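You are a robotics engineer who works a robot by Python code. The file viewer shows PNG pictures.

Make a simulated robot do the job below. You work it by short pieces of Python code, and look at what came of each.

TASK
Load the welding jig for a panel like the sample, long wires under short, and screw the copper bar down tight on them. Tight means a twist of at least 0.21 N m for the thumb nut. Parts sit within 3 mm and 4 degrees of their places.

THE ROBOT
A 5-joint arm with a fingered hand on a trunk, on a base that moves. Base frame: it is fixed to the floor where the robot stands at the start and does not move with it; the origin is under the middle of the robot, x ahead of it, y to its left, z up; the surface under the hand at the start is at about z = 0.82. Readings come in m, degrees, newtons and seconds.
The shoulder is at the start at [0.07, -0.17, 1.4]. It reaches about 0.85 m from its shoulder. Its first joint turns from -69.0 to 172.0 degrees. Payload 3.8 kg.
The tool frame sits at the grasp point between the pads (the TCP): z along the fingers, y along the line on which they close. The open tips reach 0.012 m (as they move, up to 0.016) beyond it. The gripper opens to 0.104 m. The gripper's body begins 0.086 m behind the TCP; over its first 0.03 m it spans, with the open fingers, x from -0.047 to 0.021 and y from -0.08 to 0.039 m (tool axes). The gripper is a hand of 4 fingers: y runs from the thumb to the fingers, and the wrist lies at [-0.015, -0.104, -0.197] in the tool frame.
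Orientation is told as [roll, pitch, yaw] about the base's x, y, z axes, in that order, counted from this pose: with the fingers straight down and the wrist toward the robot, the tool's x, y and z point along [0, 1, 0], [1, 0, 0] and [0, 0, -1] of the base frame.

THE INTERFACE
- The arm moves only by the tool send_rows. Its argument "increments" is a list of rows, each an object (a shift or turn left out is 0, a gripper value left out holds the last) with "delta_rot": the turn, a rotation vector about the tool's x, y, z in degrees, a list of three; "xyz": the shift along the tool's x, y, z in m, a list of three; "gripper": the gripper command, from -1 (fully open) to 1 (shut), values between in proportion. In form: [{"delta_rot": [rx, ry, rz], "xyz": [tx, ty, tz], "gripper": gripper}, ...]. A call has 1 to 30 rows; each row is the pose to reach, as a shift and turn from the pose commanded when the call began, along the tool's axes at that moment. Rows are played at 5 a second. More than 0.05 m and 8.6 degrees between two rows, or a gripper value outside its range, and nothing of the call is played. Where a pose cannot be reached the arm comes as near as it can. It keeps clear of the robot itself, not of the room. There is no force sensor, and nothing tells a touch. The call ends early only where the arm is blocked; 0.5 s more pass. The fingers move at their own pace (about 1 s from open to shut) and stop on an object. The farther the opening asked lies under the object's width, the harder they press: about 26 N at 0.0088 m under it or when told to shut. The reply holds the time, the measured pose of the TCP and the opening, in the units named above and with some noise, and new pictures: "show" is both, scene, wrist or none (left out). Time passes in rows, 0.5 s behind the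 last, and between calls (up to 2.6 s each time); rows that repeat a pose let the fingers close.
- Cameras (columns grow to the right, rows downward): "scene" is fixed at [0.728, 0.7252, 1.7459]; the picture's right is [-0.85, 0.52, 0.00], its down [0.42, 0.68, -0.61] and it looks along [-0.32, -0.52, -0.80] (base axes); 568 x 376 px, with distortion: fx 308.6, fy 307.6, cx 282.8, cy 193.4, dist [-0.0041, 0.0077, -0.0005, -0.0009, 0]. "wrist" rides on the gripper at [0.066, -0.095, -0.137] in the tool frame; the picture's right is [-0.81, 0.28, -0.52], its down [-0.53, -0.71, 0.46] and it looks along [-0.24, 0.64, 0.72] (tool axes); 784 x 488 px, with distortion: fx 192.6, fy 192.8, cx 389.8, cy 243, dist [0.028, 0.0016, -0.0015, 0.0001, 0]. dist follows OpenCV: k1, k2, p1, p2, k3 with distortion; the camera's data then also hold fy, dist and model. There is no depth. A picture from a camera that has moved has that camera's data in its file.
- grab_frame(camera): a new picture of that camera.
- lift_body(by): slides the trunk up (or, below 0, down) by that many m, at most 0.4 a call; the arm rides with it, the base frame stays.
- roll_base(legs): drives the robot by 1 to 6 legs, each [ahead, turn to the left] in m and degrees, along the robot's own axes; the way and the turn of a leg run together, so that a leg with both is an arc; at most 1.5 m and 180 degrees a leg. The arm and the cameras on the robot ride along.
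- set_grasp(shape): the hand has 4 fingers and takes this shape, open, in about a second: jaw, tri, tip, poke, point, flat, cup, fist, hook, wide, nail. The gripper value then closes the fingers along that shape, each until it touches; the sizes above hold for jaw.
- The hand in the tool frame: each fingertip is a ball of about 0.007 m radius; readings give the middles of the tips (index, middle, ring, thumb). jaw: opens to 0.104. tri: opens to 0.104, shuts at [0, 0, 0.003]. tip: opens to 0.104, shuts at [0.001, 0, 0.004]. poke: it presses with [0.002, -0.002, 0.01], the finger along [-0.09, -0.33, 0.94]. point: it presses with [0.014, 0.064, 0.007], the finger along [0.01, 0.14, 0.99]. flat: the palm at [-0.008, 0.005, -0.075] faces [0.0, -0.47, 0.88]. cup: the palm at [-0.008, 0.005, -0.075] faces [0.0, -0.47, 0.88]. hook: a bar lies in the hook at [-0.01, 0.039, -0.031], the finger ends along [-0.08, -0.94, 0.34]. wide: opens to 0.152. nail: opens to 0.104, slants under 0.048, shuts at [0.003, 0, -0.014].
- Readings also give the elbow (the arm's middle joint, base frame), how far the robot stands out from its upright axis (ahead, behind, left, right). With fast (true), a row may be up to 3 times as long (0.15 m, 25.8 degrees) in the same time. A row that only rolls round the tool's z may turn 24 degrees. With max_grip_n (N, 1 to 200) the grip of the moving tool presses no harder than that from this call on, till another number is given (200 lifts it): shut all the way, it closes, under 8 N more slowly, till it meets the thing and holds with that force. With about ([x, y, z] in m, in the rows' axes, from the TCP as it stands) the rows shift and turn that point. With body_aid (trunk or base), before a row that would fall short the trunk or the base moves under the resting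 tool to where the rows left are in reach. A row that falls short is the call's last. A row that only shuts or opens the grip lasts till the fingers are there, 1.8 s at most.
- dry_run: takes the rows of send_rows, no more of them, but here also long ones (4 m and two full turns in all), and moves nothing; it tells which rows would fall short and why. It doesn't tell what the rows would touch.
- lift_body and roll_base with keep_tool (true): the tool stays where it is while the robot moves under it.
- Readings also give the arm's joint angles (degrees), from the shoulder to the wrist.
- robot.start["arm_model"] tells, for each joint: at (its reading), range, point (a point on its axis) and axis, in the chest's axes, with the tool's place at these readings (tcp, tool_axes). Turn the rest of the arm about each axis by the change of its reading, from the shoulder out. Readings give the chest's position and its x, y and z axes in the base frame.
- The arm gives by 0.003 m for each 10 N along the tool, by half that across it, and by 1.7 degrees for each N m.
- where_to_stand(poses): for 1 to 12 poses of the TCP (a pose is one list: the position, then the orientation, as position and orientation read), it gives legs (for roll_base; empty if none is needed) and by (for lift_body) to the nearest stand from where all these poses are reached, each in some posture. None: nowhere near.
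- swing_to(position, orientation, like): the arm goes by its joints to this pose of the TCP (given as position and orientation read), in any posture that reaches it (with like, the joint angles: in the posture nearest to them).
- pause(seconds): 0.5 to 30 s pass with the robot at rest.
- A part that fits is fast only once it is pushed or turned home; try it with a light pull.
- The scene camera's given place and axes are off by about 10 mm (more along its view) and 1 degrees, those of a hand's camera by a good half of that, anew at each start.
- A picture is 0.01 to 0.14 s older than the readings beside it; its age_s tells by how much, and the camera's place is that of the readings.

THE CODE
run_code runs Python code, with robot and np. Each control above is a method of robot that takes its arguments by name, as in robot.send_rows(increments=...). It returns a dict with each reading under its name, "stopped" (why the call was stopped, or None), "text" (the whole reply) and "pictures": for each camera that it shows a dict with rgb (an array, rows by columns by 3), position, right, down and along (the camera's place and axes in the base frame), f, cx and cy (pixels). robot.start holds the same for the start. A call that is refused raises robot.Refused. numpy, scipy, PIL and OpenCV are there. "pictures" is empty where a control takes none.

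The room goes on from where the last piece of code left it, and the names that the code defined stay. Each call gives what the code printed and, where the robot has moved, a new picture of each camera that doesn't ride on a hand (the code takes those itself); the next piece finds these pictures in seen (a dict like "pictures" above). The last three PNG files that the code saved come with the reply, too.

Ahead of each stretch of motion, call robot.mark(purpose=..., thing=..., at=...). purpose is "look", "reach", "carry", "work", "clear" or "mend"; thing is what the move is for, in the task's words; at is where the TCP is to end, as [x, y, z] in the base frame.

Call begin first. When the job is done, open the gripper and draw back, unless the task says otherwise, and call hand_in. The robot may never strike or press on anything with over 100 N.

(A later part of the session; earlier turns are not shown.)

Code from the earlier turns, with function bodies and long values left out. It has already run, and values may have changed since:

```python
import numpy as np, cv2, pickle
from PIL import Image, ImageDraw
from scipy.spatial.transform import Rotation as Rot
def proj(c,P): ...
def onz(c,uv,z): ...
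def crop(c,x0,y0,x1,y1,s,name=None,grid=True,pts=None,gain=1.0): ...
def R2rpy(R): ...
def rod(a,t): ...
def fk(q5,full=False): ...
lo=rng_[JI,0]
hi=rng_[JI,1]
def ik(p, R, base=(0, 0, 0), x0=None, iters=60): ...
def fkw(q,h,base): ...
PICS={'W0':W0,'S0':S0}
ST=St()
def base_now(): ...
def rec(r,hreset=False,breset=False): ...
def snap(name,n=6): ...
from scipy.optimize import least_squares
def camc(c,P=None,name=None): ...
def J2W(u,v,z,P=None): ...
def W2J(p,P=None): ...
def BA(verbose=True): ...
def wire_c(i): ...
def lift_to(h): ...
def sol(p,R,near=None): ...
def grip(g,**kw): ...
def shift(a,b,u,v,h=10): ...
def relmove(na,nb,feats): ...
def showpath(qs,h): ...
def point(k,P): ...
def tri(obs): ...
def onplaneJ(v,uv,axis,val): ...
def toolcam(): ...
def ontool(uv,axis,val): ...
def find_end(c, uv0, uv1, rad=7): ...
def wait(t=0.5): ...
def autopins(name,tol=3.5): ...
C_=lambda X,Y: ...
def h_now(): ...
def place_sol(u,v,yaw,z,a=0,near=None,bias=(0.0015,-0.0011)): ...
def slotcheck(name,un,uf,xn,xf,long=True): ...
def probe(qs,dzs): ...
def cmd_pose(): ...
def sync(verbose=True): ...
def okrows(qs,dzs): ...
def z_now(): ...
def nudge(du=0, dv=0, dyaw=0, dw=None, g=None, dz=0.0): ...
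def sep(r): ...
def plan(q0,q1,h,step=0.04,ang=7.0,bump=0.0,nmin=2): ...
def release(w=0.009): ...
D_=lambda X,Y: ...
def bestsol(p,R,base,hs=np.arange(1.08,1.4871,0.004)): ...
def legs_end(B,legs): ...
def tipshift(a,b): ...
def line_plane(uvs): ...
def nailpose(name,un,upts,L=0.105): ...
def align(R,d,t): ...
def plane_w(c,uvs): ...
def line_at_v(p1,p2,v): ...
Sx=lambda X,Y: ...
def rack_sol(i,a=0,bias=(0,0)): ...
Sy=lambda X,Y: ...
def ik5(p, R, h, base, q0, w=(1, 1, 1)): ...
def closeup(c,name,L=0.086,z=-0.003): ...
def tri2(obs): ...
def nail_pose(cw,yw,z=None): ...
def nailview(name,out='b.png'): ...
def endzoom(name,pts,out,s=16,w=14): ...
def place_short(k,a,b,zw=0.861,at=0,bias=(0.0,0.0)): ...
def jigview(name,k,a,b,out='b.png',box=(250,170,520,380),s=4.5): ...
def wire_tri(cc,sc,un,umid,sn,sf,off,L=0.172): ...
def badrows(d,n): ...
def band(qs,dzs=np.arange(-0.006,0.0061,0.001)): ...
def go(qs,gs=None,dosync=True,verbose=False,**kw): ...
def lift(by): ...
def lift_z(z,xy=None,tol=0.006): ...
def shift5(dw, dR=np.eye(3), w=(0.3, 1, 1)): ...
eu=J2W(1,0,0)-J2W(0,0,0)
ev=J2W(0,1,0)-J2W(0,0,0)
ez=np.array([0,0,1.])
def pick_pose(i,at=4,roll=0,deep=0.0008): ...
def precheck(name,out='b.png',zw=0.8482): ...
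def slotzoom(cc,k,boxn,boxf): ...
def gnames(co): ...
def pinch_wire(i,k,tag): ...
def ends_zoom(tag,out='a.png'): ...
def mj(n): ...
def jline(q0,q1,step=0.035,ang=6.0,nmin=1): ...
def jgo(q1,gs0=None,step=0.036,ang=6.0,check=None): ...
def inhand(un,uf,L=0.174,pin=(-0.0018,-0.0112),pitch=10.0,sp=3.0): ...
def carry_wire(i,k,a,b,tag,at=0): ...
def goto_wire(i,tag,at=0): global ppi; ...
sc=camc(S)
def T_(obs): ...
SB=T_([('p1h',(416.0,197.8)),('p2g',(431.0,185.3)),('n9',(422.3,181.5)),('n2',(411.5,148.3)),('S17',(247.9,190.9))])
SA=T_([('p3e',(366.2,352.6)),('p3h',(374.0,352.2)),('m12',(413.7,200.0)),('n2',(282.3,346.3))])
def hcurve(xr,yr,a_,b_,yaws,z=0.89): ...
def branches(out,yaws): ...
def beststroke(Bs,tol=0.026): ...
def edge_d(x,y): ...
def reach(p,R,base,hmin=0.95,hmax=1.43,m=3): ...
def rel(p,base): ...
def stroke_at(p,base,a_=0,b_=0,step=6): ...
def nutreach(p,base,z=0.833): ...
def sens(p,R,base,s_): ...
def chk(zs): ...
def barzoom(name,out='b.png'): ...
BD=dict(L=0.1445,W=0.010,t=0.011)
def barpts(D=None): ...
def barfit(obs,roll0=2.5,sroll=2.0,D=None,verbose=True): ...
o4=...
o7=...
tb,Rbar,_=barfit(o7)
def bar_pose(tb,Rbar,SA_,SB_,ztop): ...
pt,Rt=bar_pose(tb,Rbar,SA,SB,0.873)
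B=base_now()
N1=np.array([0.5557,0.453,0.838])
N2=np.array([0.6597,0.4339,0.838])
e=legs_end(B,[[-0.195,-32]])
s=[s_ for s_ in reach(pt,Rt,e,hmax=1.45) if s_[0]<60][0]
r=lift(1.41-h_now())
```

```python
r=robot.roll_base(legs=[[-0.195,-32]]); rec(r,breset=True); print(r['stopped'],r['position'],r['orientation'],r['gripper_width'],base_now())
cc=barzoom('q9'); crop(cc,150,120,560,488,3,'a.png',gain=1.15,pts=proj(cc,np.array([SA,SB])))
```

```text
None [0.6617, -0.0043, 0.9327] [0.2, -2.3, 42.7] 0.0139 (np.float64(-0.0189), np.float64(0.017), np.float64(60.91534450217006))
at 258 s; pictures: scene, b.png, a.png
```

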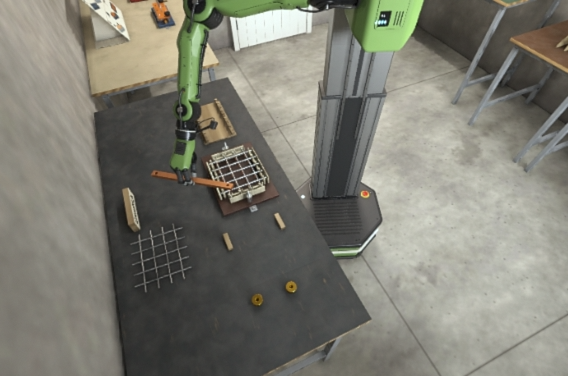

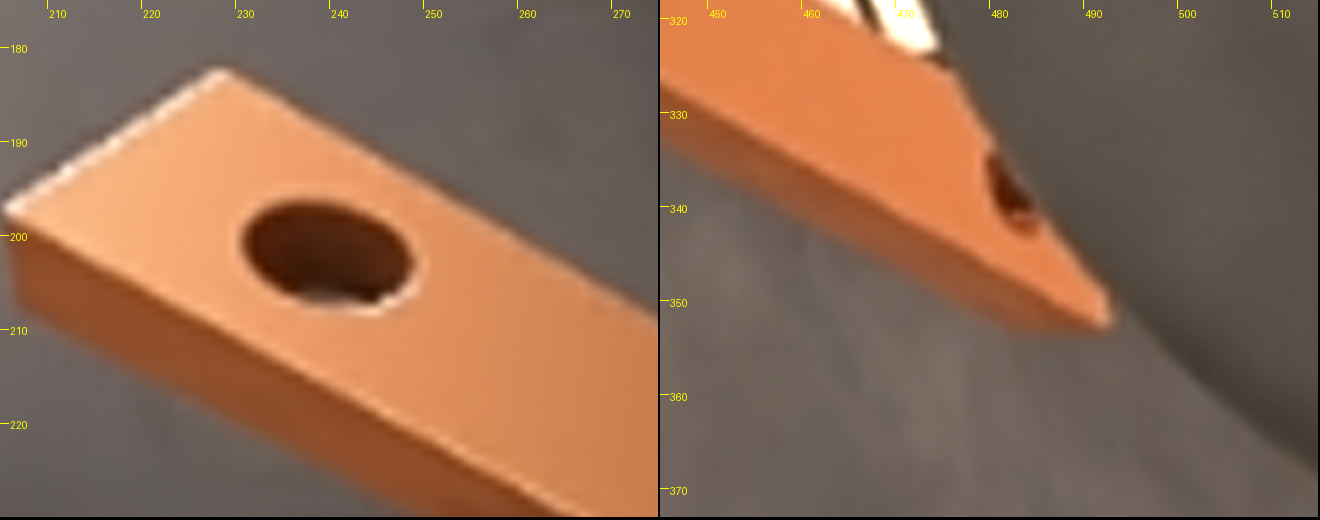

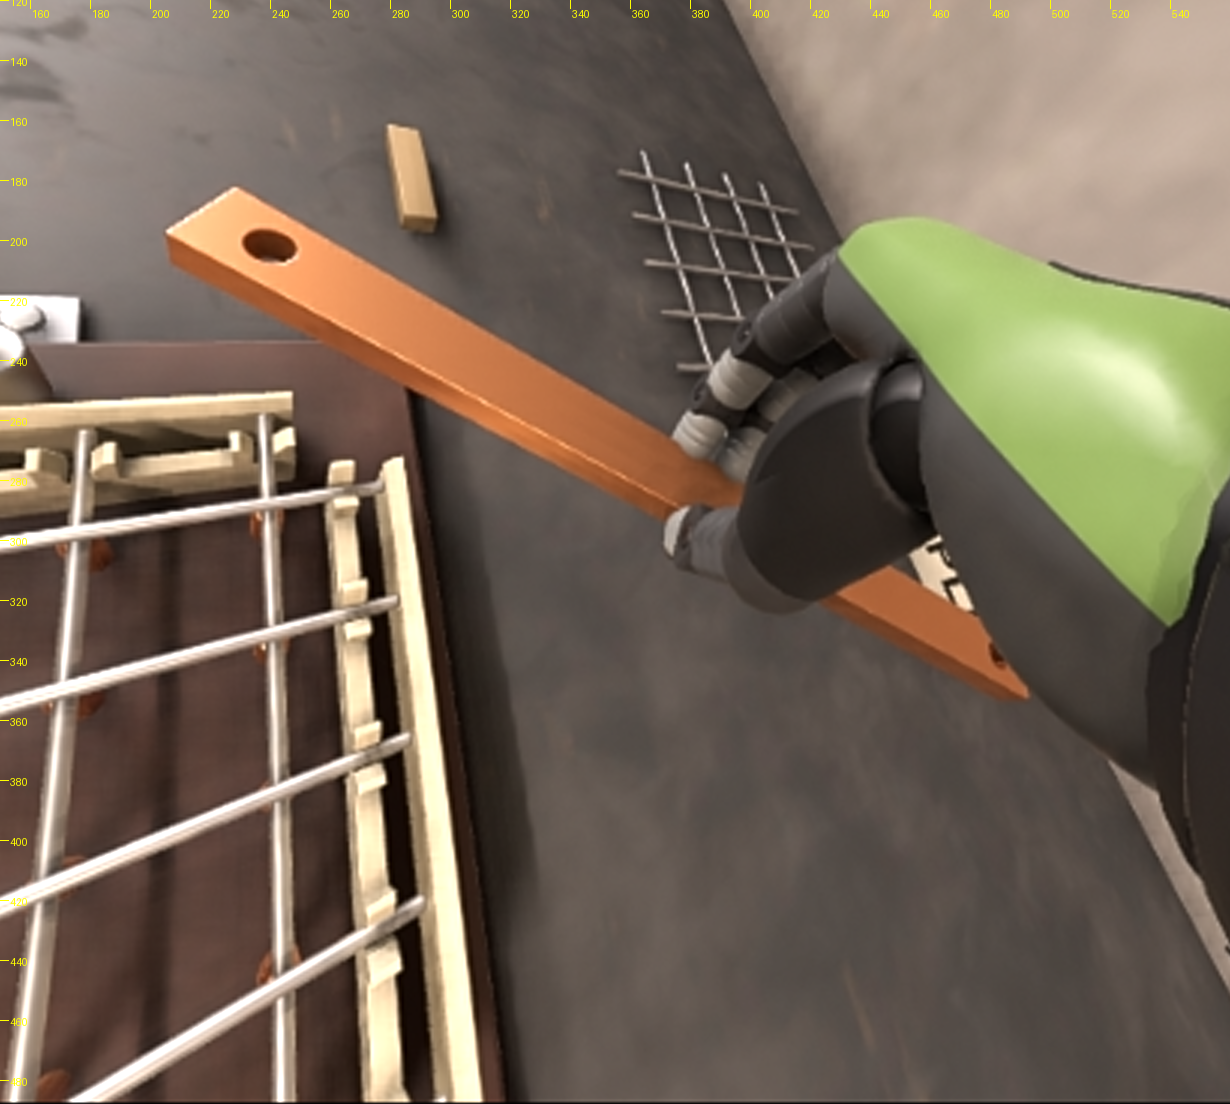

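```python
o9={'hn':(239.9,201.9),'nl':(205.2,197.0),'nr':(228.4,182.0),'fl':(493.3,352.8),'nb':(206.8,207.6),'fb':(484.0,353.9)}
tb,Rbar,_=barfit(o9)
pt,Rt=bar_pose(tb,Rbar,SA,SB,0.873); B=base_now(); h=h_now()
s=[s_ for s_ in reach(pt,Rt,B,hmax=1.45) if s_[0]<60][0]; s=ik(pt,Rt,B,s)[0]; print(pt,R2rpy(Rt),s,h)
def plan2(q0,q1,h,bump=0.0,step=0.025,ang=4.0,zfun=None):
    B=base_now(); (pa,Ra),(pb_,Rb2)=fkw(q0,h,B),fkw(q1,h,B)
    Q=[np.array(q0)]
    for u in np.linspace(0,1,25)[1:-1]:
        ql=q0+(q1-q0)*u; zt=pa[2]+(pb_[2]-pa[2])*u+bump*np.sin(np.pi*u); pl,Rl=fkw(ql,h,B)
        def f(q):
            p,R=fkw(q,h,B); return np.r_[(p[2]-zt)/0.001,(R[2,0]-Rl[2,0])/0.01,(R[2,1]-Rl[2,1])/0.03,(p[:2]-pl[:2])/0.02,(q-ql)/10.0]
        Q.append(least_squares(f,ql,bounds=(lo+0.5,hi-0.5)).x)
    Q=np.array(Q+[np.array(q1)]); F=[fk(q) for q in Q]
    d=[max(np.linalg.norm(a[0]-b[0])/step,Rot.from_matrix(a[1].T@b[1]).magnitude()/np.radians(ang),np.abs(qa-qb).max()/8) for a,b,qa,qb in zip(F[:-1],F[1:],Q[:-1],Q[1:])]
    Sx=np.r_[0,np.cumsum(d)]; n=min(30,max(2,int(np.ceil(Sx[-1]*1.6))))
    return [np.array([np.interp(e*Sx[-1],Sx,Q[:,j]) for j in range(5)]) for e in mj(n)]
qs=plan2(ST.q,s[:5],h)
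for q_ in qs[::2]+[qs[-1]]:
    pp,RR=fkw(q_,h,B); print(np.round(q_,1),np.round(pp,3),np.round(R2rpy(RR),1),'ends z',np.round([(pp+RR@(tb+Rbar@np.array([x_,0,0.011])))[2] for x_ in (0.145,-0.145)],3))
sync(); dzs,OK=band(qs,np.arange(-0.008,0.0081,0.002))
for dz,o in zip(dzs,OK): print('%5.1f'%(dz*1000),''.join('#' if x_ else '.' for x_ in o))
```

```text
top centre [-0.0015  0.0013 -0.0011] rot [ 2.66  0.9  -2.26] res [[0.0, -0.1], [-0.3, 0.4], [0.5, 0.2], [-0.1, 0.2], [-0.1, -0.2], [0.1, -0.2]]
[ 0.4969 -0.0173  0.8719] [-0.8472 -2.6772 -9.197 ] [-50.8997  61.6856 120.3261 -73.6692 118.2438   1.355 ] 1.4115749999999998
[-49.6  78.6  78.8  -0.7  92.8] [ 0.663 -0.003  0.935] [ 0.  -2.5 42.4] ends z [0.927 0.923]
[-49.9  78.9  80.3  -2.9  94.3] [ 0.66  -0.     0.935] [ 0.1 -2.3 41. ] ends z [0.927 0.922]
[-50.6  79.5  83.7  -8.4  97.8] [0.653 0.007 0.934] [ 0.2 -2.1 37.5] ends z [0.927 0.921]
[-51.6  80.1  89.3 -17.2 103.2] [0.64  0.015 0.933] [ 0.3 -1.9 31.7] ends z [0.926 0.92 ]
[-52.7  79.8  96.9 -29.2 109.2] [0.616 0.021 0.932] [ 0.2 -2.  24.2] ends z [0.925 0.92 ]
[-53.5  77.4 105.4 -42.8 113.8] [0.582 0.019 0.931] [ 0.1 -2.3 15.8] ends z [0.924 0.919]
[-53.4  72.8 112.4 -54.8 115.9] [0.547 0.009 0.93 ] [-0.2 -2.4  7.5] ends z [0.922 0.919]
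[-52.5  67.9 116.7 -63.7 116.9] [ 0.522 -0.003  0.929] [-0.5 -2.5  0.3] ends z [0.921 0.919]
[-51.7  64.3 119.  -69.5 117.6] [ 0.507 -0.011  0.929] [-0.7 -2.6 -5.1] ends z [0.919 0.919]
[-51.1  62.3 120.  -72.6 118.1] [ 0.499 -0.016  0.929] [-0.8 -2.7 -8.2] ends z [0.919 0.919]
[-50.9  61.7 120.3 -73.7 118.2] [ 0.497 -0.017  0.928] [-0.8 -2.7 -9.2] ends z [0.919 0.919]
[-50.9  61.7 120.3 -73.7 118.2] [ 0.497 -0.017  0.928] [-0.8 -2.7 -9.2] ends z [0.919 0.919]
   sync mm [-3.  -0.8 -1.8] [0.03 0.15 0.08]
 -8.0 ..........###########
 -6.0 ..........###########
 -4.0 .........############
 -2.0 #####################
  0.0 #####################
  2.0 #####################
  4.0 #####################
  6.0 ........#############
  8.0 ................#####
at 258 s; pictures: scene
```

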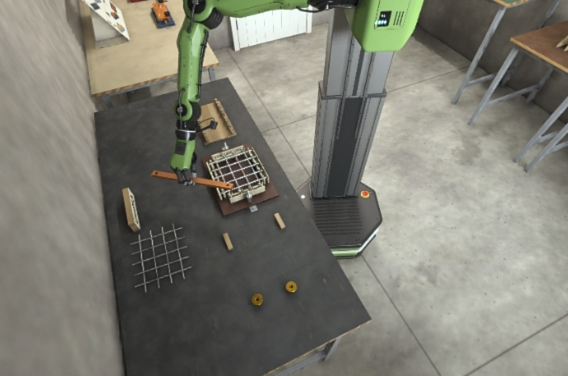

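```python
robot.mark(purpose='carry',thing='copper bar',at=list(map(float,pt)))
r=go(qs,verbose=True); print(r['fingertips'],r['gripper_width'])
def barview(name,out='a.png',boxn=(195,175),boxf=(435,318)):
    cc=camc(snap(name)); P=proj(cc,np.array([SA,SB]))
    ims=[crop(cc,boxn[0],boxn[1],boxn[0]+80,boxn[1]+90,8.2,gain=1.0,pts=P),crop(cc,boxf[0],boxf[1]-5,boxf[0]+66,boxf[1]+69,10,gain=1.4,pts=P)]
    I=Image.new('RGB',(1320,740))
    for i,m in enumerate(ims): I.paste(m,((i%2)*660,0))
    I.save(out); return cc
cc=barview('r1'); crop(cc,150,150,560,450,3,'b.png',gain=1.15)
```

```text
mid [0.5 0.5 0.5 0.5 0.5 0.5 0.5 1.  2.  1.  0.  0.  0.  0.  0.  0.  0.  0.  0.  0.  0. ] wid [ 8  8  8  8  8  8  8  9  9 11 13 13 13 13 13 13 13 13 13 13 13]
   dz 0.0 min band 8
t 263.2 stop None pos [0.4961, -0.0186, 0.9284] ori [-0.6, -2.5, -9.0] w 0.013 h 1.4121
   meas-cmd mm [ 0.2  0.  -0.1] deg [0.27 0.14 0.24] dq [ 0.3  -0.19 -0.23  0.37 -0.44]
[[0.0081, 0.015, 0.0044], [-0.0107, 0.015, 0.0029], [-0.0263, -0.0047, -0.0647], [-0.0013, -0.0139, 0.0028]] 0.013
at 263 s; pictures: scene, a.png, b.png
```

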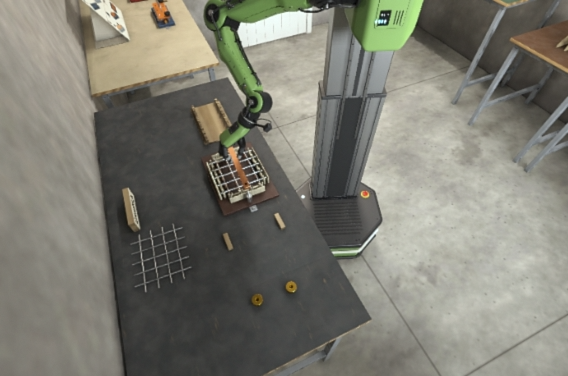

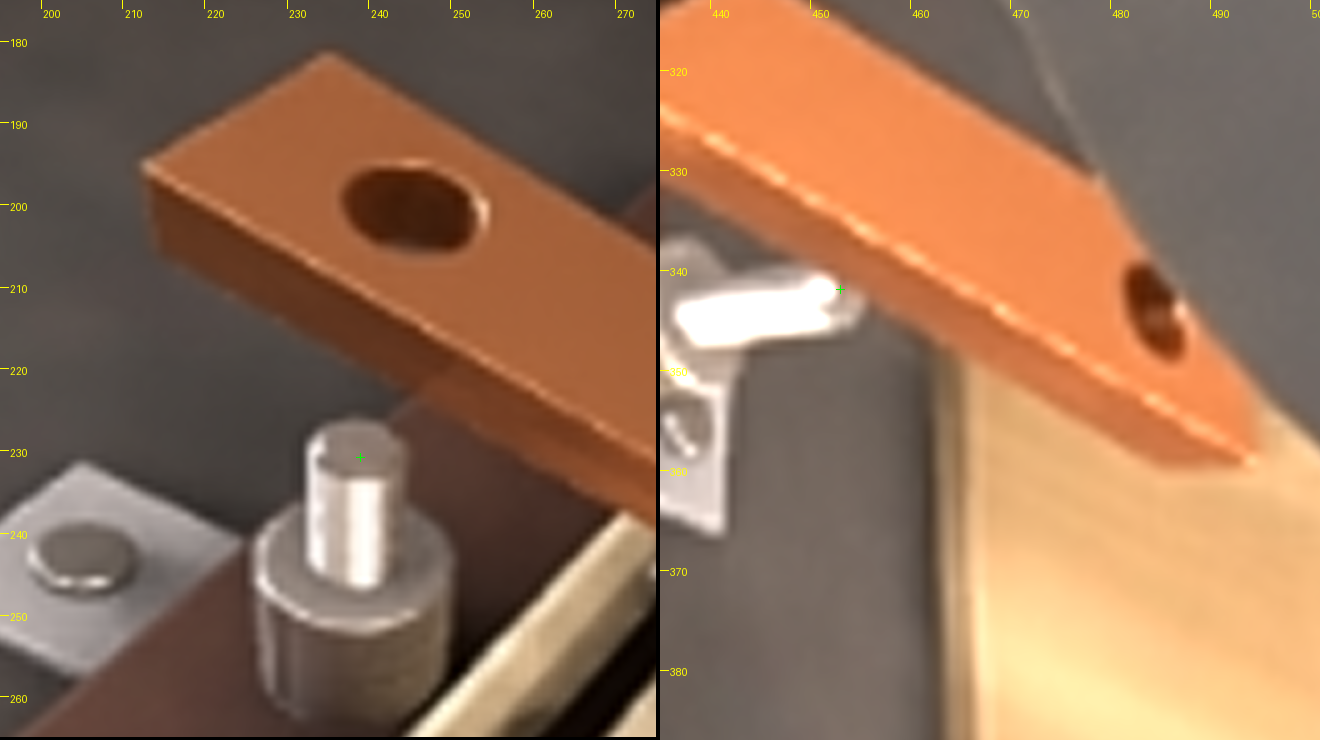

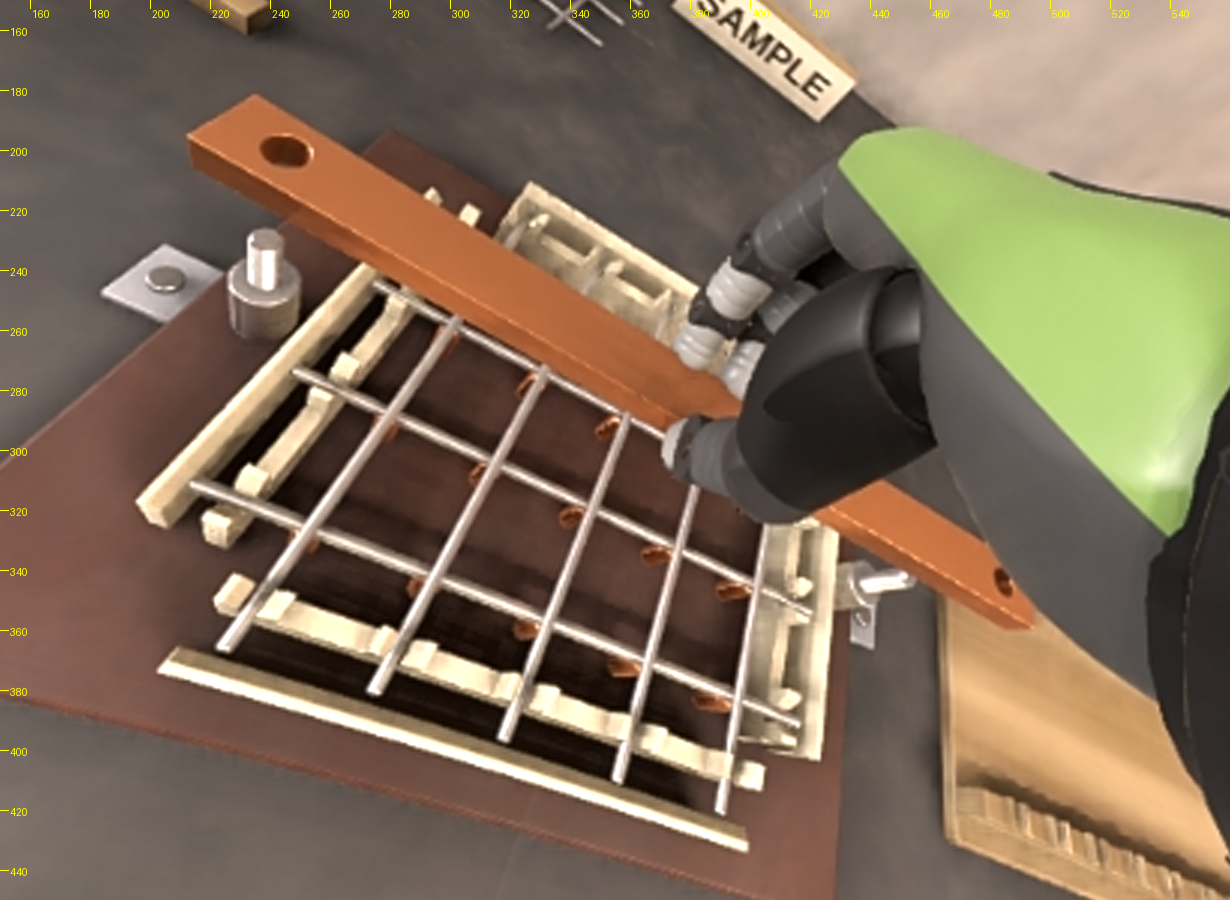

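```python
o={'hn':(245.6,200.2),'hf':(484.5,344.0),'nl':(212.2,195.0),'nr':(235.0,181.0),'fl':(494.8,359.4),'nb':(214.0,205.6),'fb':(485.3,360.2)}
tb,Rbar,_=barfit(o)
def holes(cc,tb,Rbar,zt=0.011):
    p,R=cc['tool']; return [p+R@(tb+Rbar@np.array([x_,0,zt])) for x_ in (-0.13,0.13)]
crop(cc,428,328,468,358,24,'a.png',gain=0.9)
crop(cc,220,218,258,258,20,'b.png',gain=1.1)
for z in (0.885,0.887,0.889):
    sa,sb=onz(cc,(452.6,342.7),z)[0],onz(cc,(238.4,229.9),z)[0]; print(z,W2J(sa),W2J(sb),np.linalg.norm(sa-sb))
print([W2J(x_) for x_ in holes(cc,tb,Rbar)], W2J(SA),W2J(SB))
```

```text
top centre [-0.0027  0.0004 -0.001 ] rot [ 1.83  0.68 -0.17] res [[-0.1, 0.1], [-0.0, -0.1], [-0.1, 0.3], [0.8, 0.0], [-0.1, 0.3], [-0.3, -0.5], [0.2, -0.1]]
0.885 [ 0.0006 -0.1334  0.885 ] [0.0013 0.1297 0.885 ] 0.26314877432007994
0.887 [-0.0004 -0.1313  0.887 ] [0.0003 0.129  0.887 ] 0.2603295542914259
0.889 [-0.0014 -0.1292  0.889 ] [-0.0007  0.1283  0.889 ] 0.25751033426277187
[array([-0.005 , -0.1341,  0.9181]), array([0.0027, 0.1258, 0.9182])] [ 0.0006 -0.1319  0.8872] [-0.0003  0.1281  0.8871]
at 263 s; pictures: a.png, b.png
```

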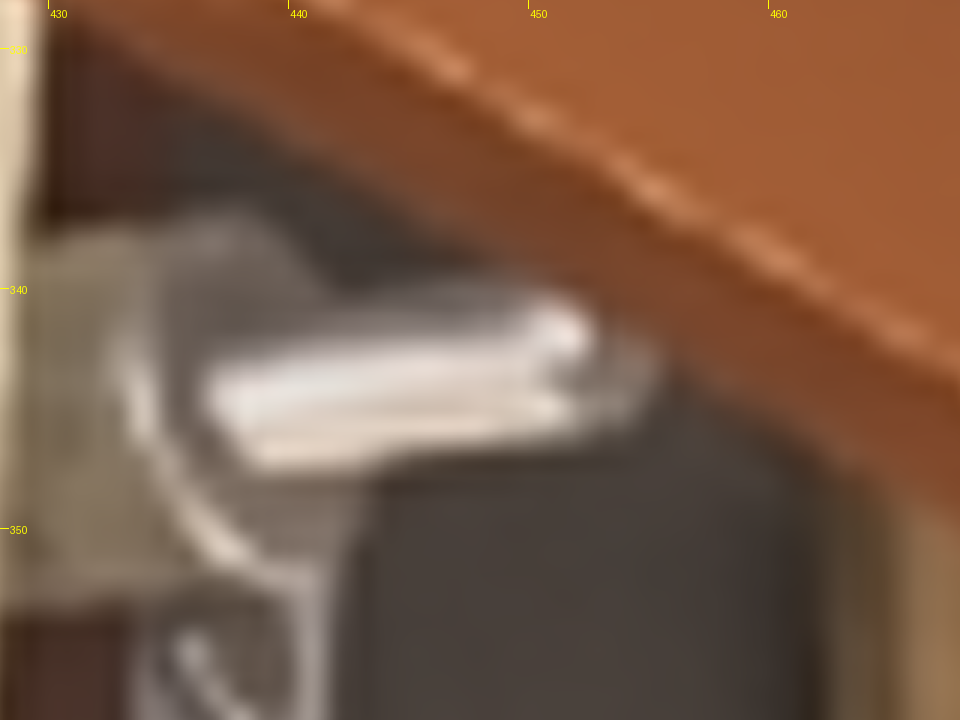

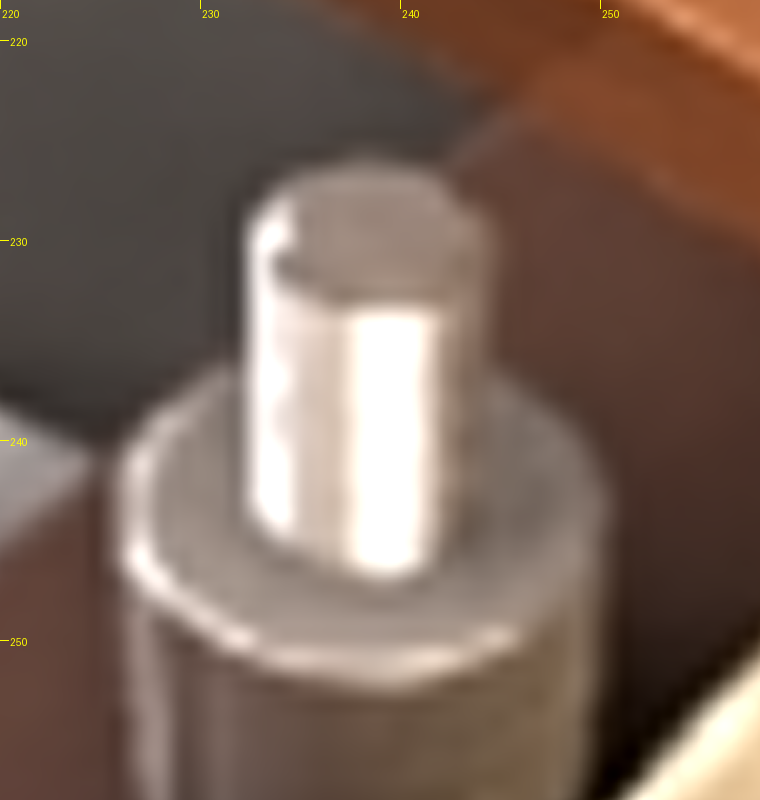

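```python
def corr_pose(cc,tb,Rbar,sa,sb):
    # rigid correction (about z) that puts the holes' lower mouths over the studs
    ha,hb=holes(cc,tb,Rbar); ang=np.arctan2((sb-sa)[1],(sb-sa)[0])-np.arctan2((hb-ha)[1],(hb-ha)[0])
    d=(sa+sb)/2-(ha+hb)/2; d[2]=0
    print('   holes-studs mm A',np.round((W2J(ha)-W2J(sa))*1000,1),'B',np.round((W2J(hb)-W2J(sb))*1000,1),'-> shift',np.round([d@eu*1000,d@ev*1000],1),'turn',round(np.degrees(ang),2))
    return d,rod(ez,ang),(ha+hb)/2
sa,sb=onz(cc,(452.6,342.7),0.887)[0],onz(cc,(238.4,229.9),0.887)[0]
d,dR,piv=corr_pose(cc,tb,Rbar,sa,sb)
def move_about(d,dR,piv_off,w=(0.25,1,1)):
    # piv_off: pivot relative to the TCP (world axes); keeps the pivot's path exact, lets the roll about the bar give
    B=base_now(); h=h_now(); p,R=fkw(ST.q,h,B); pv=R.T@piv_off; tgt=p+piv_off+d; Rt=dR@R
    def f(q):
        pp,RR=fkw(q,h,B); return np.r_[(pp+RR@pv-tgt)/0.0001,np.array(w)*Rot.from_matrix(Rt.T@RR).as_rotvec(degrees=True)]
    r=least_squares(f,ST.q,bounds=(lo,hi)); print('   give deg',np.round(r.fun[3:]/np.array(w),2)); return r.x
p,R=cc['tool']; print('bar roll about v (deg)',np.degrees(np.arcsin((R@Rbar)[2,1])))
for dz in (0,0.012,-0.012): q=move_about(d+dz*ez,dR,piv-p); print(q)
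```

```text
holes-studs mm A [-4.6 -2.8 31.1] B [ 2.4 -3.2 31.2] -> shift [1.1 3. ] turn 1.53
bar roll about v (deg) 0.6564061401901149
   give deg [ 0.2 -0.   0. ]
[-51.0449  62.2611 120.1256 -72.4582 117.5706]
   give deg [-0.77  0.02 -0.01]
[-53.4161  65.9121 122.4015 -74.1549 121.7131]
   give deg [ 1.11 -0.02  0.01]
[-48.926   59.0366 117.805  -70.7999 113.9453]
at 263 s; pictures: none, as the robot has not moved
```

```python
q=move_about(d+0.004*ez,dR,piv-p)
r=go([ST.q+(q-ST.q)*u for u in (0.25,0.7,1.0)])
cc=barview('r2','b.png'); p,R=cc['tool']
zb=np.mean([x_[2] for x_ in holes(cc,tb,Rbar)]); print(zb)
r=lift(0.8925-zb); print(r['gripper_width'])
cc=barview('r3')
```

```text
give deg [-0.12  0.   -0.  ]
   dz 0.0 min band 13
t 264.1 stop None pos [0.4967, -0.0168, 0.9324] ori [-1.0, -2.7, -7.5] w 0.0129 h 1.4121
   meas-cmd mm [-0.2 -0.6 -0.2] deg [-0.14  0.11  0.2 ] dq [ 0.4  -0.22 -0.29  0.22 -0.59]
0.9218405791838017
t 265.1 stop None pos [0.4981, -0.016, 0.9024] ori [-1.0, -2.5, -7.6] w 0.0129 h 1.3842
   meas-cmd mm [ 1.3  0.2 -1.1] deg [-0.12  0.31  0.11] dq [ 0.7  -0.72 -0.39  0.22 -1.09]
0.0129
at 265 s; pictures: scene, b.png, a.png
```

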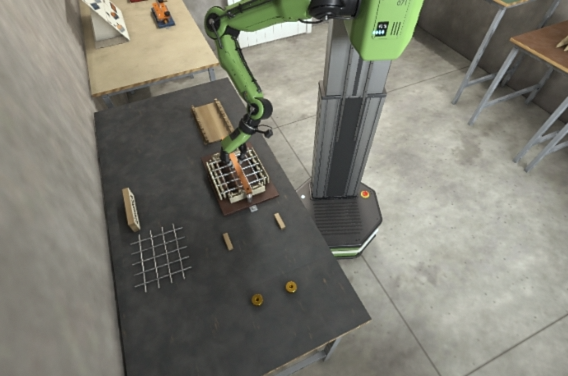

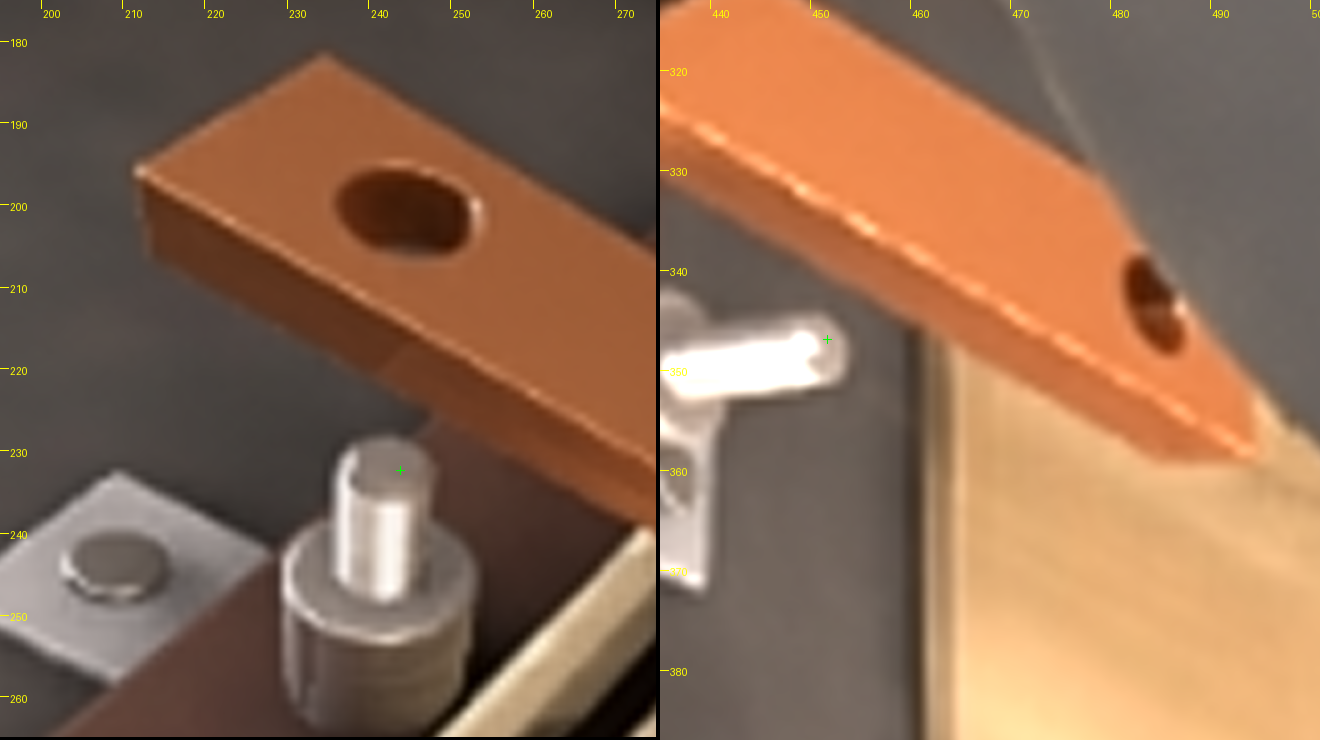

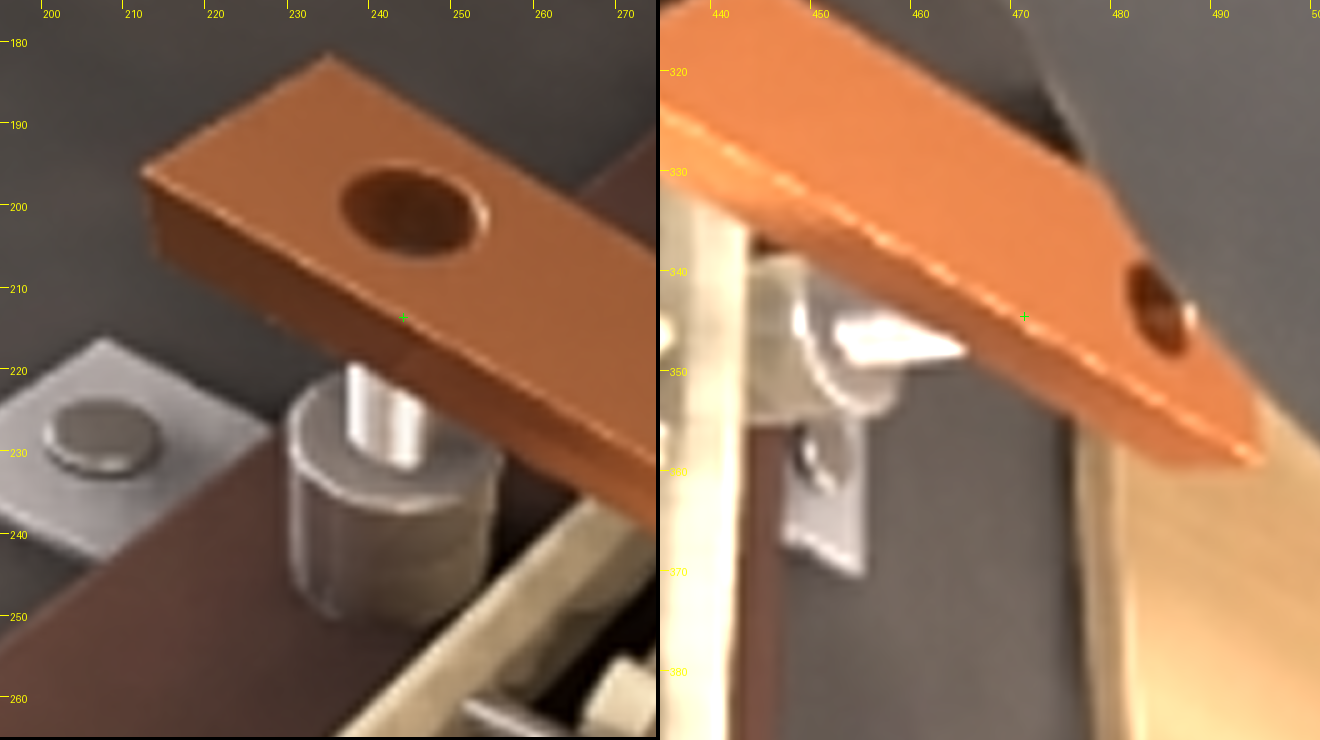

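```python
c2,c3=camc(PICS['r2']),camc(PICS['r3'])
o={'hn':(245.5,200.8),'hf':(485.0,343.7),'nl':(212.0,195.7),'nr':(235.0,181.4),'fl':(495.3,359.2),'nb':(214.0,206.0),'fb':(485.6,359.9)}
tb,Rbar,_=barfit(o)
sa2,sb2=onz(c2,(451.3,347.9),0.887)[0],onz(c2,(241.9,232.0),0.887)[0]; print(W2J(sa2),W2J(sb2),np.linalg.norm(sa2-sb2))
def patch(c_,ctr,z,half=0.016,res=0.0001):
    g=np.arange(-half,half,res); U,V=np.meshgrid(g,g); P=ctr[None]*[1,1,0]+[0,0,z]+(-V.ravel())[:,None]*eu+(-U.ravel())[:,None]*ev
    uv=proj(c_,P).astype(np.float32); return cv2.remap(c_['rgb'].astype(np.float32),uv[:,0].reshape(U.shape),uv[:,1].reshape(U.shape),cv2.INTER_CUBIC)
ims=[patch(c_,s_,0.862) for c_ in (c2,c3) for s_ in (sb2,sa2)]
I=Image.fromarray(np.clip(np.vstack([np.hstack(ims[:2]),np.hstack(ims[2:])]),0,255).astype(np.uint8)).resize((1280,1280),Image.BICUBIC); dr=ImageDraw.Draw(I)
for cx in (320,960):
    for cy in (320,960):
        dr.ellipse([cx-180,cy-180,cx+180,cy+180],outline=(0,255,0)); dr.ellipse([cx-80,cy-80,cx+80,cy+80],outline=(0,255,0))
I.save('a.png')
```

```text
top centre [-0.003   0.0003 -0.0012] rot [ 1.49  0.6  -0.34] res [[-0.0, -0.0], [-0.0, -0.0], [-0.1, 0.3], [0.6, 0.1], [-0.1, 0.2], [-0.4, -0.3], [0.3, -0.2]]
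[-0.0006 -0.1314  0.887 ] [-0.0008  0.1294  0.887 ] 0.2608177145863607
at 265 s; pictures: a.png
```

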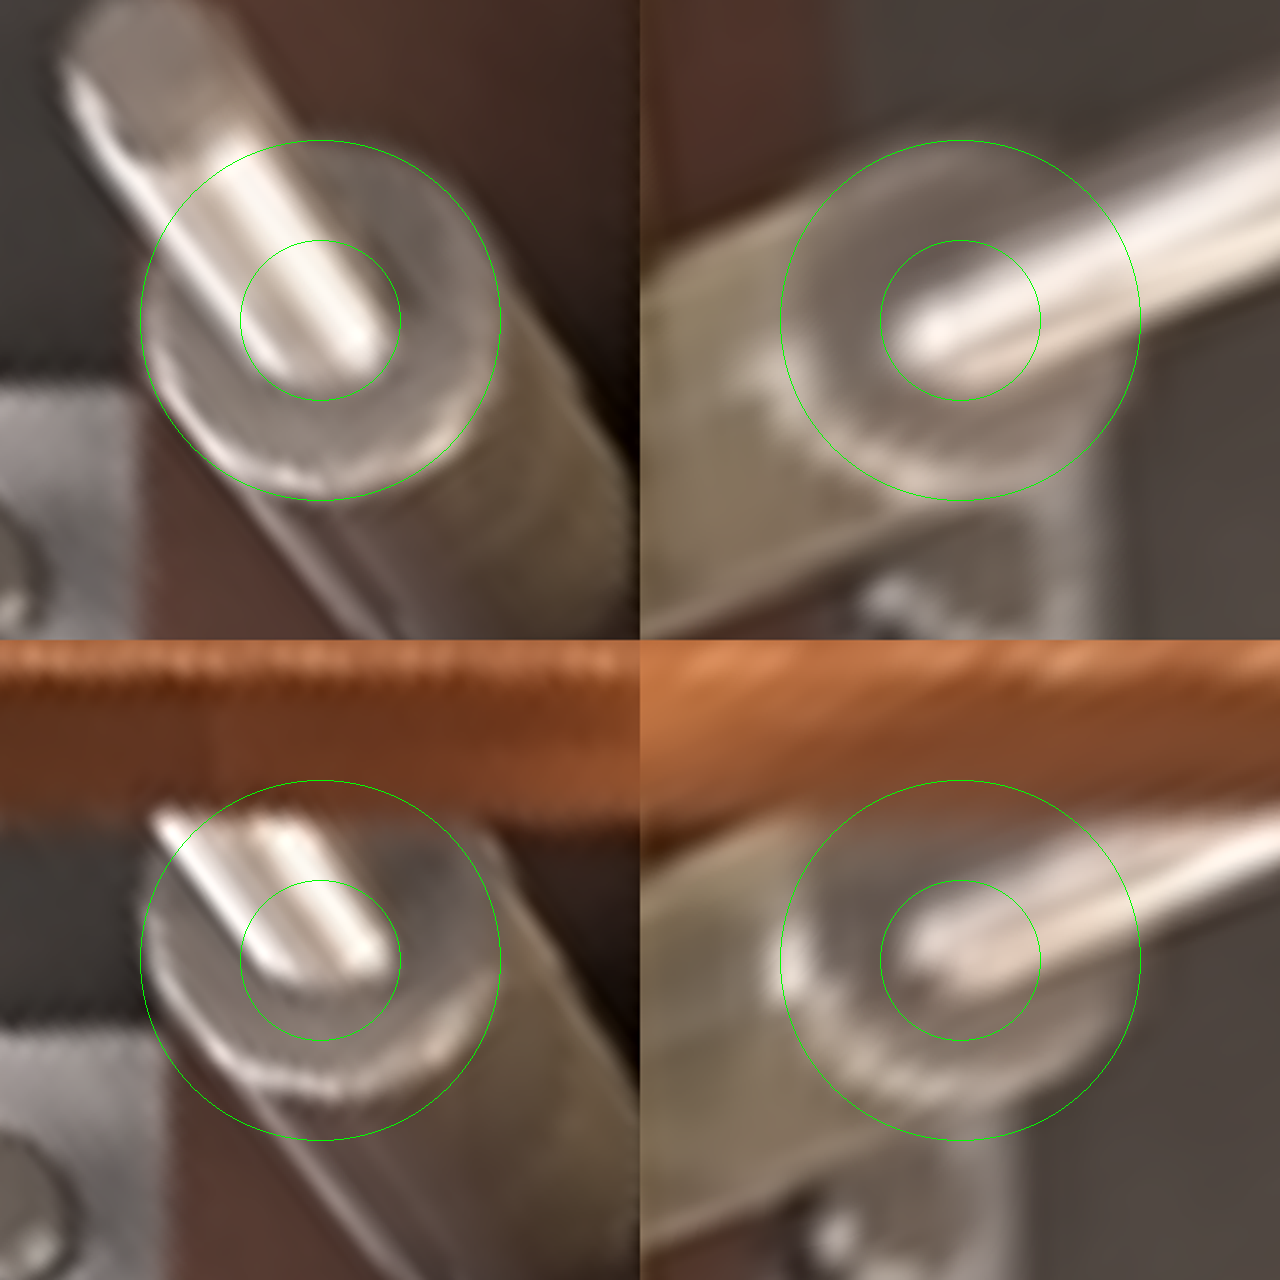

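```python
def collar_shift(c_ref,s_ref,c_new,s_guess):
    A_=patch(c_ref,s_ref,0.862,0.016,0.0002).mean(2); B_=patch(c_new,s_guess,0.862,0.016,0.0002).mean(2)
    g=np.arange(-0.016,0.016,0.0002); U,V=np.meshgrid(g,g); rr=np.hypot(U,V); m=(rr<0.0105)&(V>0.001)
    hp=lambda x:cv2.GaussianBlur(x,(0,0),1.5)-cv2.GaussianBlur(x,(0,0),8)
    A_,B_=hp(A_),hp(B_); best=[]
    for dy in range(-22,23):
        for dx in range(-22,23):
            b_=np.roll(B_,(-dy,-dx),(0,1))[m]; best.append((np.corrcoef(A_[m],b_)[0,1],dx,dy))
    sc_,dx,dy=max(best); return s_guess-dy*0.0002*eu-dx*0.0002*ev,round(sc_,2)
sa3,k1=collar_shift(c2,sa2,c3,sa2); sb3,k2=collar_shift(c2,sb2,c3,sb2); print(W2J(sa3),k1,W2J(sb3),k2)
d,dR,piv=corr_pose(c3,tb,Rbar,sa3,sb3)
```

```text
[ 0.0014 -0.1316  0.887 ] 0.82 [0.0012 0.1292 0.887 ] 0.95
   holes-studs mm A [-1.3 -0.2  6.5] B [-0.6 -1.1  4.7] -> shift [0.9 0.7] turn 0.15
at 265 s; pictures: none, as the robot has not moved
```

```python
p,R=c3['tool']
q=move_about(d-0.003*ez,dR,piv-p)
r=go([ST.q+(q-ST.q)*u for u in (0.5,1.0)])
def barshift(ref,new):
    # sub-pixel motion of the bar's ends in the picture
    out=[]
    A_=PICS[ref]['rgb'].astype(np.float32); B_=PICS[new]['rgb'].astype(np.float32)
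    for (u,v,hw) in ((245,201,11),(483,346,7)):
        a_=cv2.resize(A_[v-hw:v+hw,u-hw:u+hw],None,fx=10,fy=10,interpolation=cv2.INTER_CUBIC); b_=cv2.resize(B_[v-hw-7:v+hw+7,u-hw-7:u+hw+7],None,fx=10,fy=10,interpolation=cv2.INTER_CUBIC)
        m=cv2.matchTemplate(b_,a_,cv2.TM_CCOEFF_NORMED); _,mx,_,loc=cv2.minMaxLoc(m); out.append((np.array(loc)/10-7,round(mx,2)))
    return out
o3=dict(o)
def restate(name):
    cc=barview(name); (dn,k1),(df,k2)=barshift('r3',name); print('   bar ends moved px',dn,k1,df,k2)
    oo={k:np.array(v)+(dn if k in('hn','nl','nr','nb') else df) for k,v in o3.items()}
    tb,Rbar,_=barfit(oo,verbose=False)
    sa,k1=collar_shift(c2,sa2,cc,sa2+0.001*eu); sb,k2=collar_shift(c2,sb2,cc,sb2+0.001*eu); print('   studs',W2J(sa),k1,W2J(sb),k2)
    return (cc,tb,Rbar)+corr_pose(cc,tb,Rbar,sa,sb)
cc,tb,Rbar,d,dR,piv=restate('r4')
```

```text
give deg [ 0.19 -0.    0.  ]
   dz 0.0 min band 13
t 265.8 stop None pos [0.4991, -0.0147, 0.9001] ori [-0.9, -2.5, -7.5] w 0.0129 h 1.3842
   meas-cmd mm [ 1.2  1.  -0.6] deg [-0.04  0.11  0.07] dq [ 0.62 -0.58 -0.19 -0.14 -0.83]
   bar ends moved px [-0.6  0.6] 0.99 [-0.1 -0.5] 0.98
   studs [ 0.001 -0.13   0.887] 0.82 [0.0004 0.13   0.887 ] 0.93
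   holes-studs mm A [ 0.4 -0.3  3.7] B [ 0.4 -0.4  1.8] -> shift [-0.4  0.3] turn 0.01
at 266 s; pictures: scene, a.png
```

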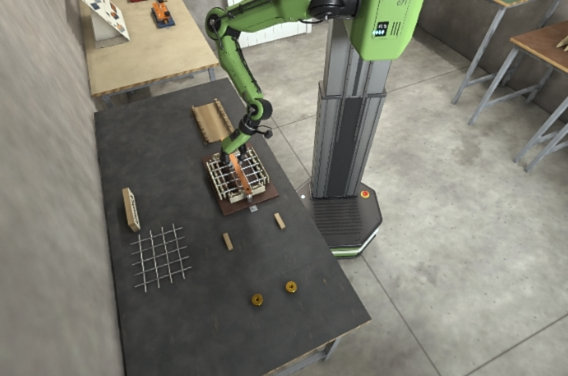

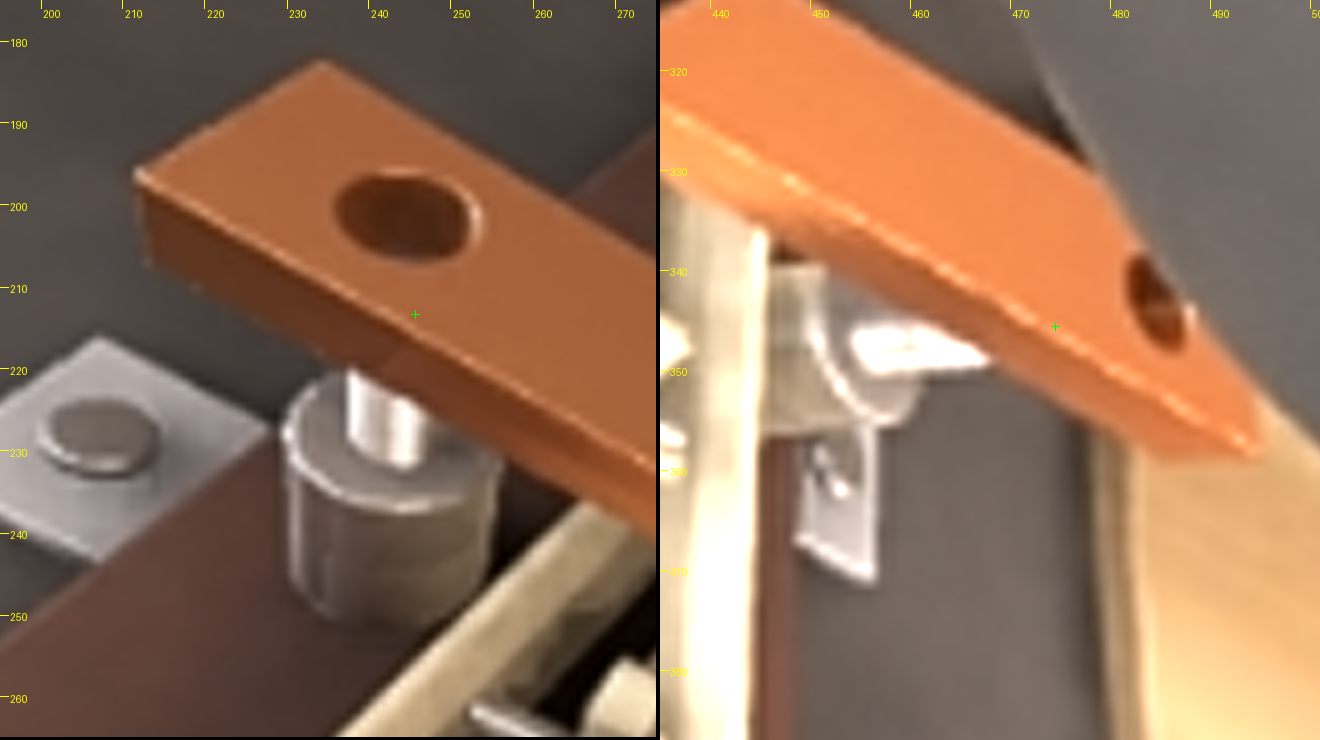

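```python
cc,tb,Rbar,d,dR,piv=restate('r5')
print(d,piv,Rot.from_matrix(dR).as_rotvec(degrees=True))
```

```text
   bar ends moved px [-0.6  0.6] 0.99 [-0.1 -0.5] 0.98
   studs [ 0.001 -0.13   0.887] 0.82 [0.0004 0.13   0.887 ] 0.93
   holes-studs mm A [ 0.4 -0.3  3.7] B [ 0.4 -0.4  1.8] -> shift [-0.4  0.3] turn 0.01
[-0.0003  0.0004  0.    ] [ 0.4989 -0.0176  0.8897] [0.   0.   0.01]
at 266 s; pictures: a.png
```

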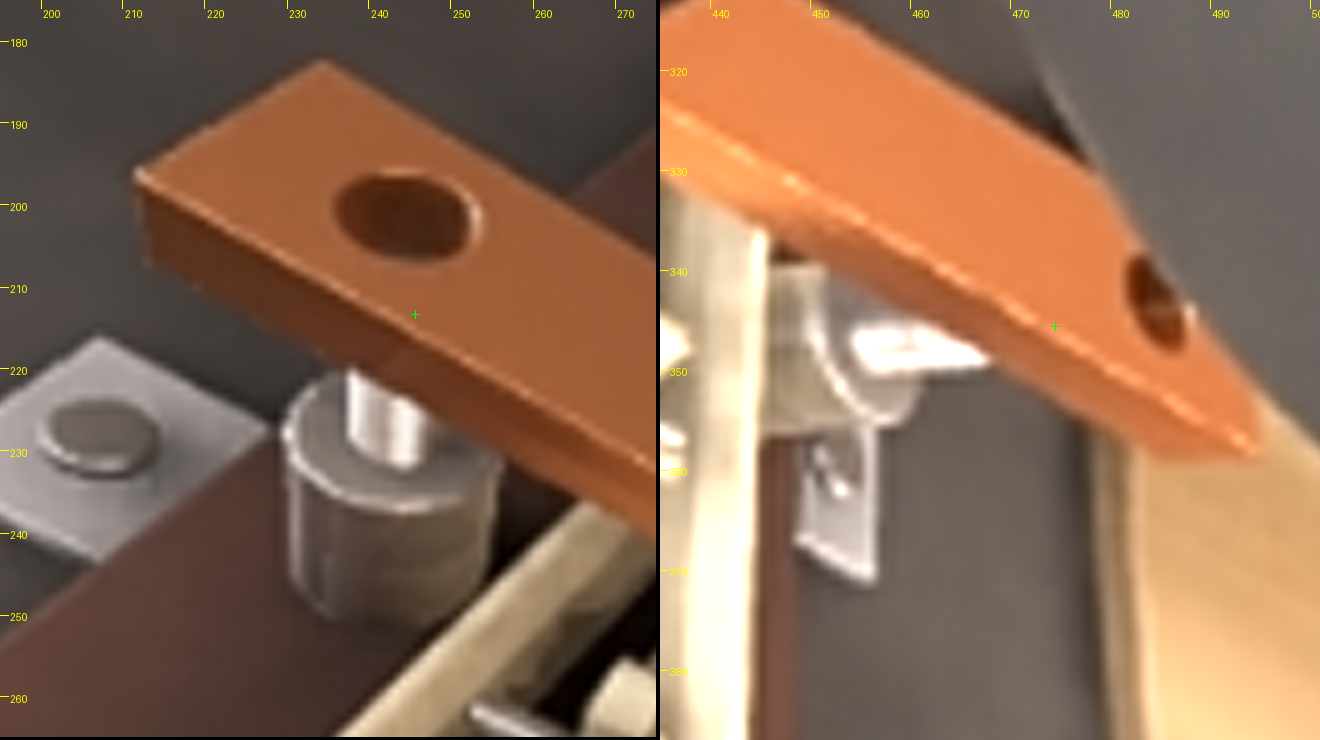

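```python
robot.mark(purpose='carry',thing='copper bar',at=[0.499,-0.0145,0.874])
off=piv-cc['tool'][0]
qs=[move_about(d-z_*ez,dR,off) for z_ in (0.001,0.003,0.006,0.009)]
go(qs,verbose=True)
cc,tb,Rbar,d,dR,piv=restate('r6')
```

```text
give deg [ 0.1 -0.   0. ]
   give deg [ 0.26 -0.01  0.  ]
   give deg [ 0.49 -0.01  0.01]
   give deg [ 0.71 -0.01  0.01]
   mid [0. 0. 0. 0.] wid [13 13 13 13]
   dz 0.0 min band 13
t 267.0 stop None pos [0.4978, -0.0153, 0.8909] ori [-0.8, -1.6, -7.6] w 0.0129 h 1.3847
   meas-cmd mm [-0.1  0.2 -1. ] deg [ 0.1   0.28 -0.02] dq [ 0.3  -0.39 -0.1   0.09 -0.3 ]
   bar ends moved px [-0.5  0.7] 0.87 [ 0.  -0.6] 0.97
   studs [ 0.0004 -0.1316  0.887 ] 0.78 [-0.      0.1292  0.887 ] 0.85
   holes-studs mm A [-0.4  0.5 -5.4] B [-0.3 -0.3 -6.8] -> shift [ 0.3 -0.1] turn 0.0
at 267 s; pictures: scene, a.png
```

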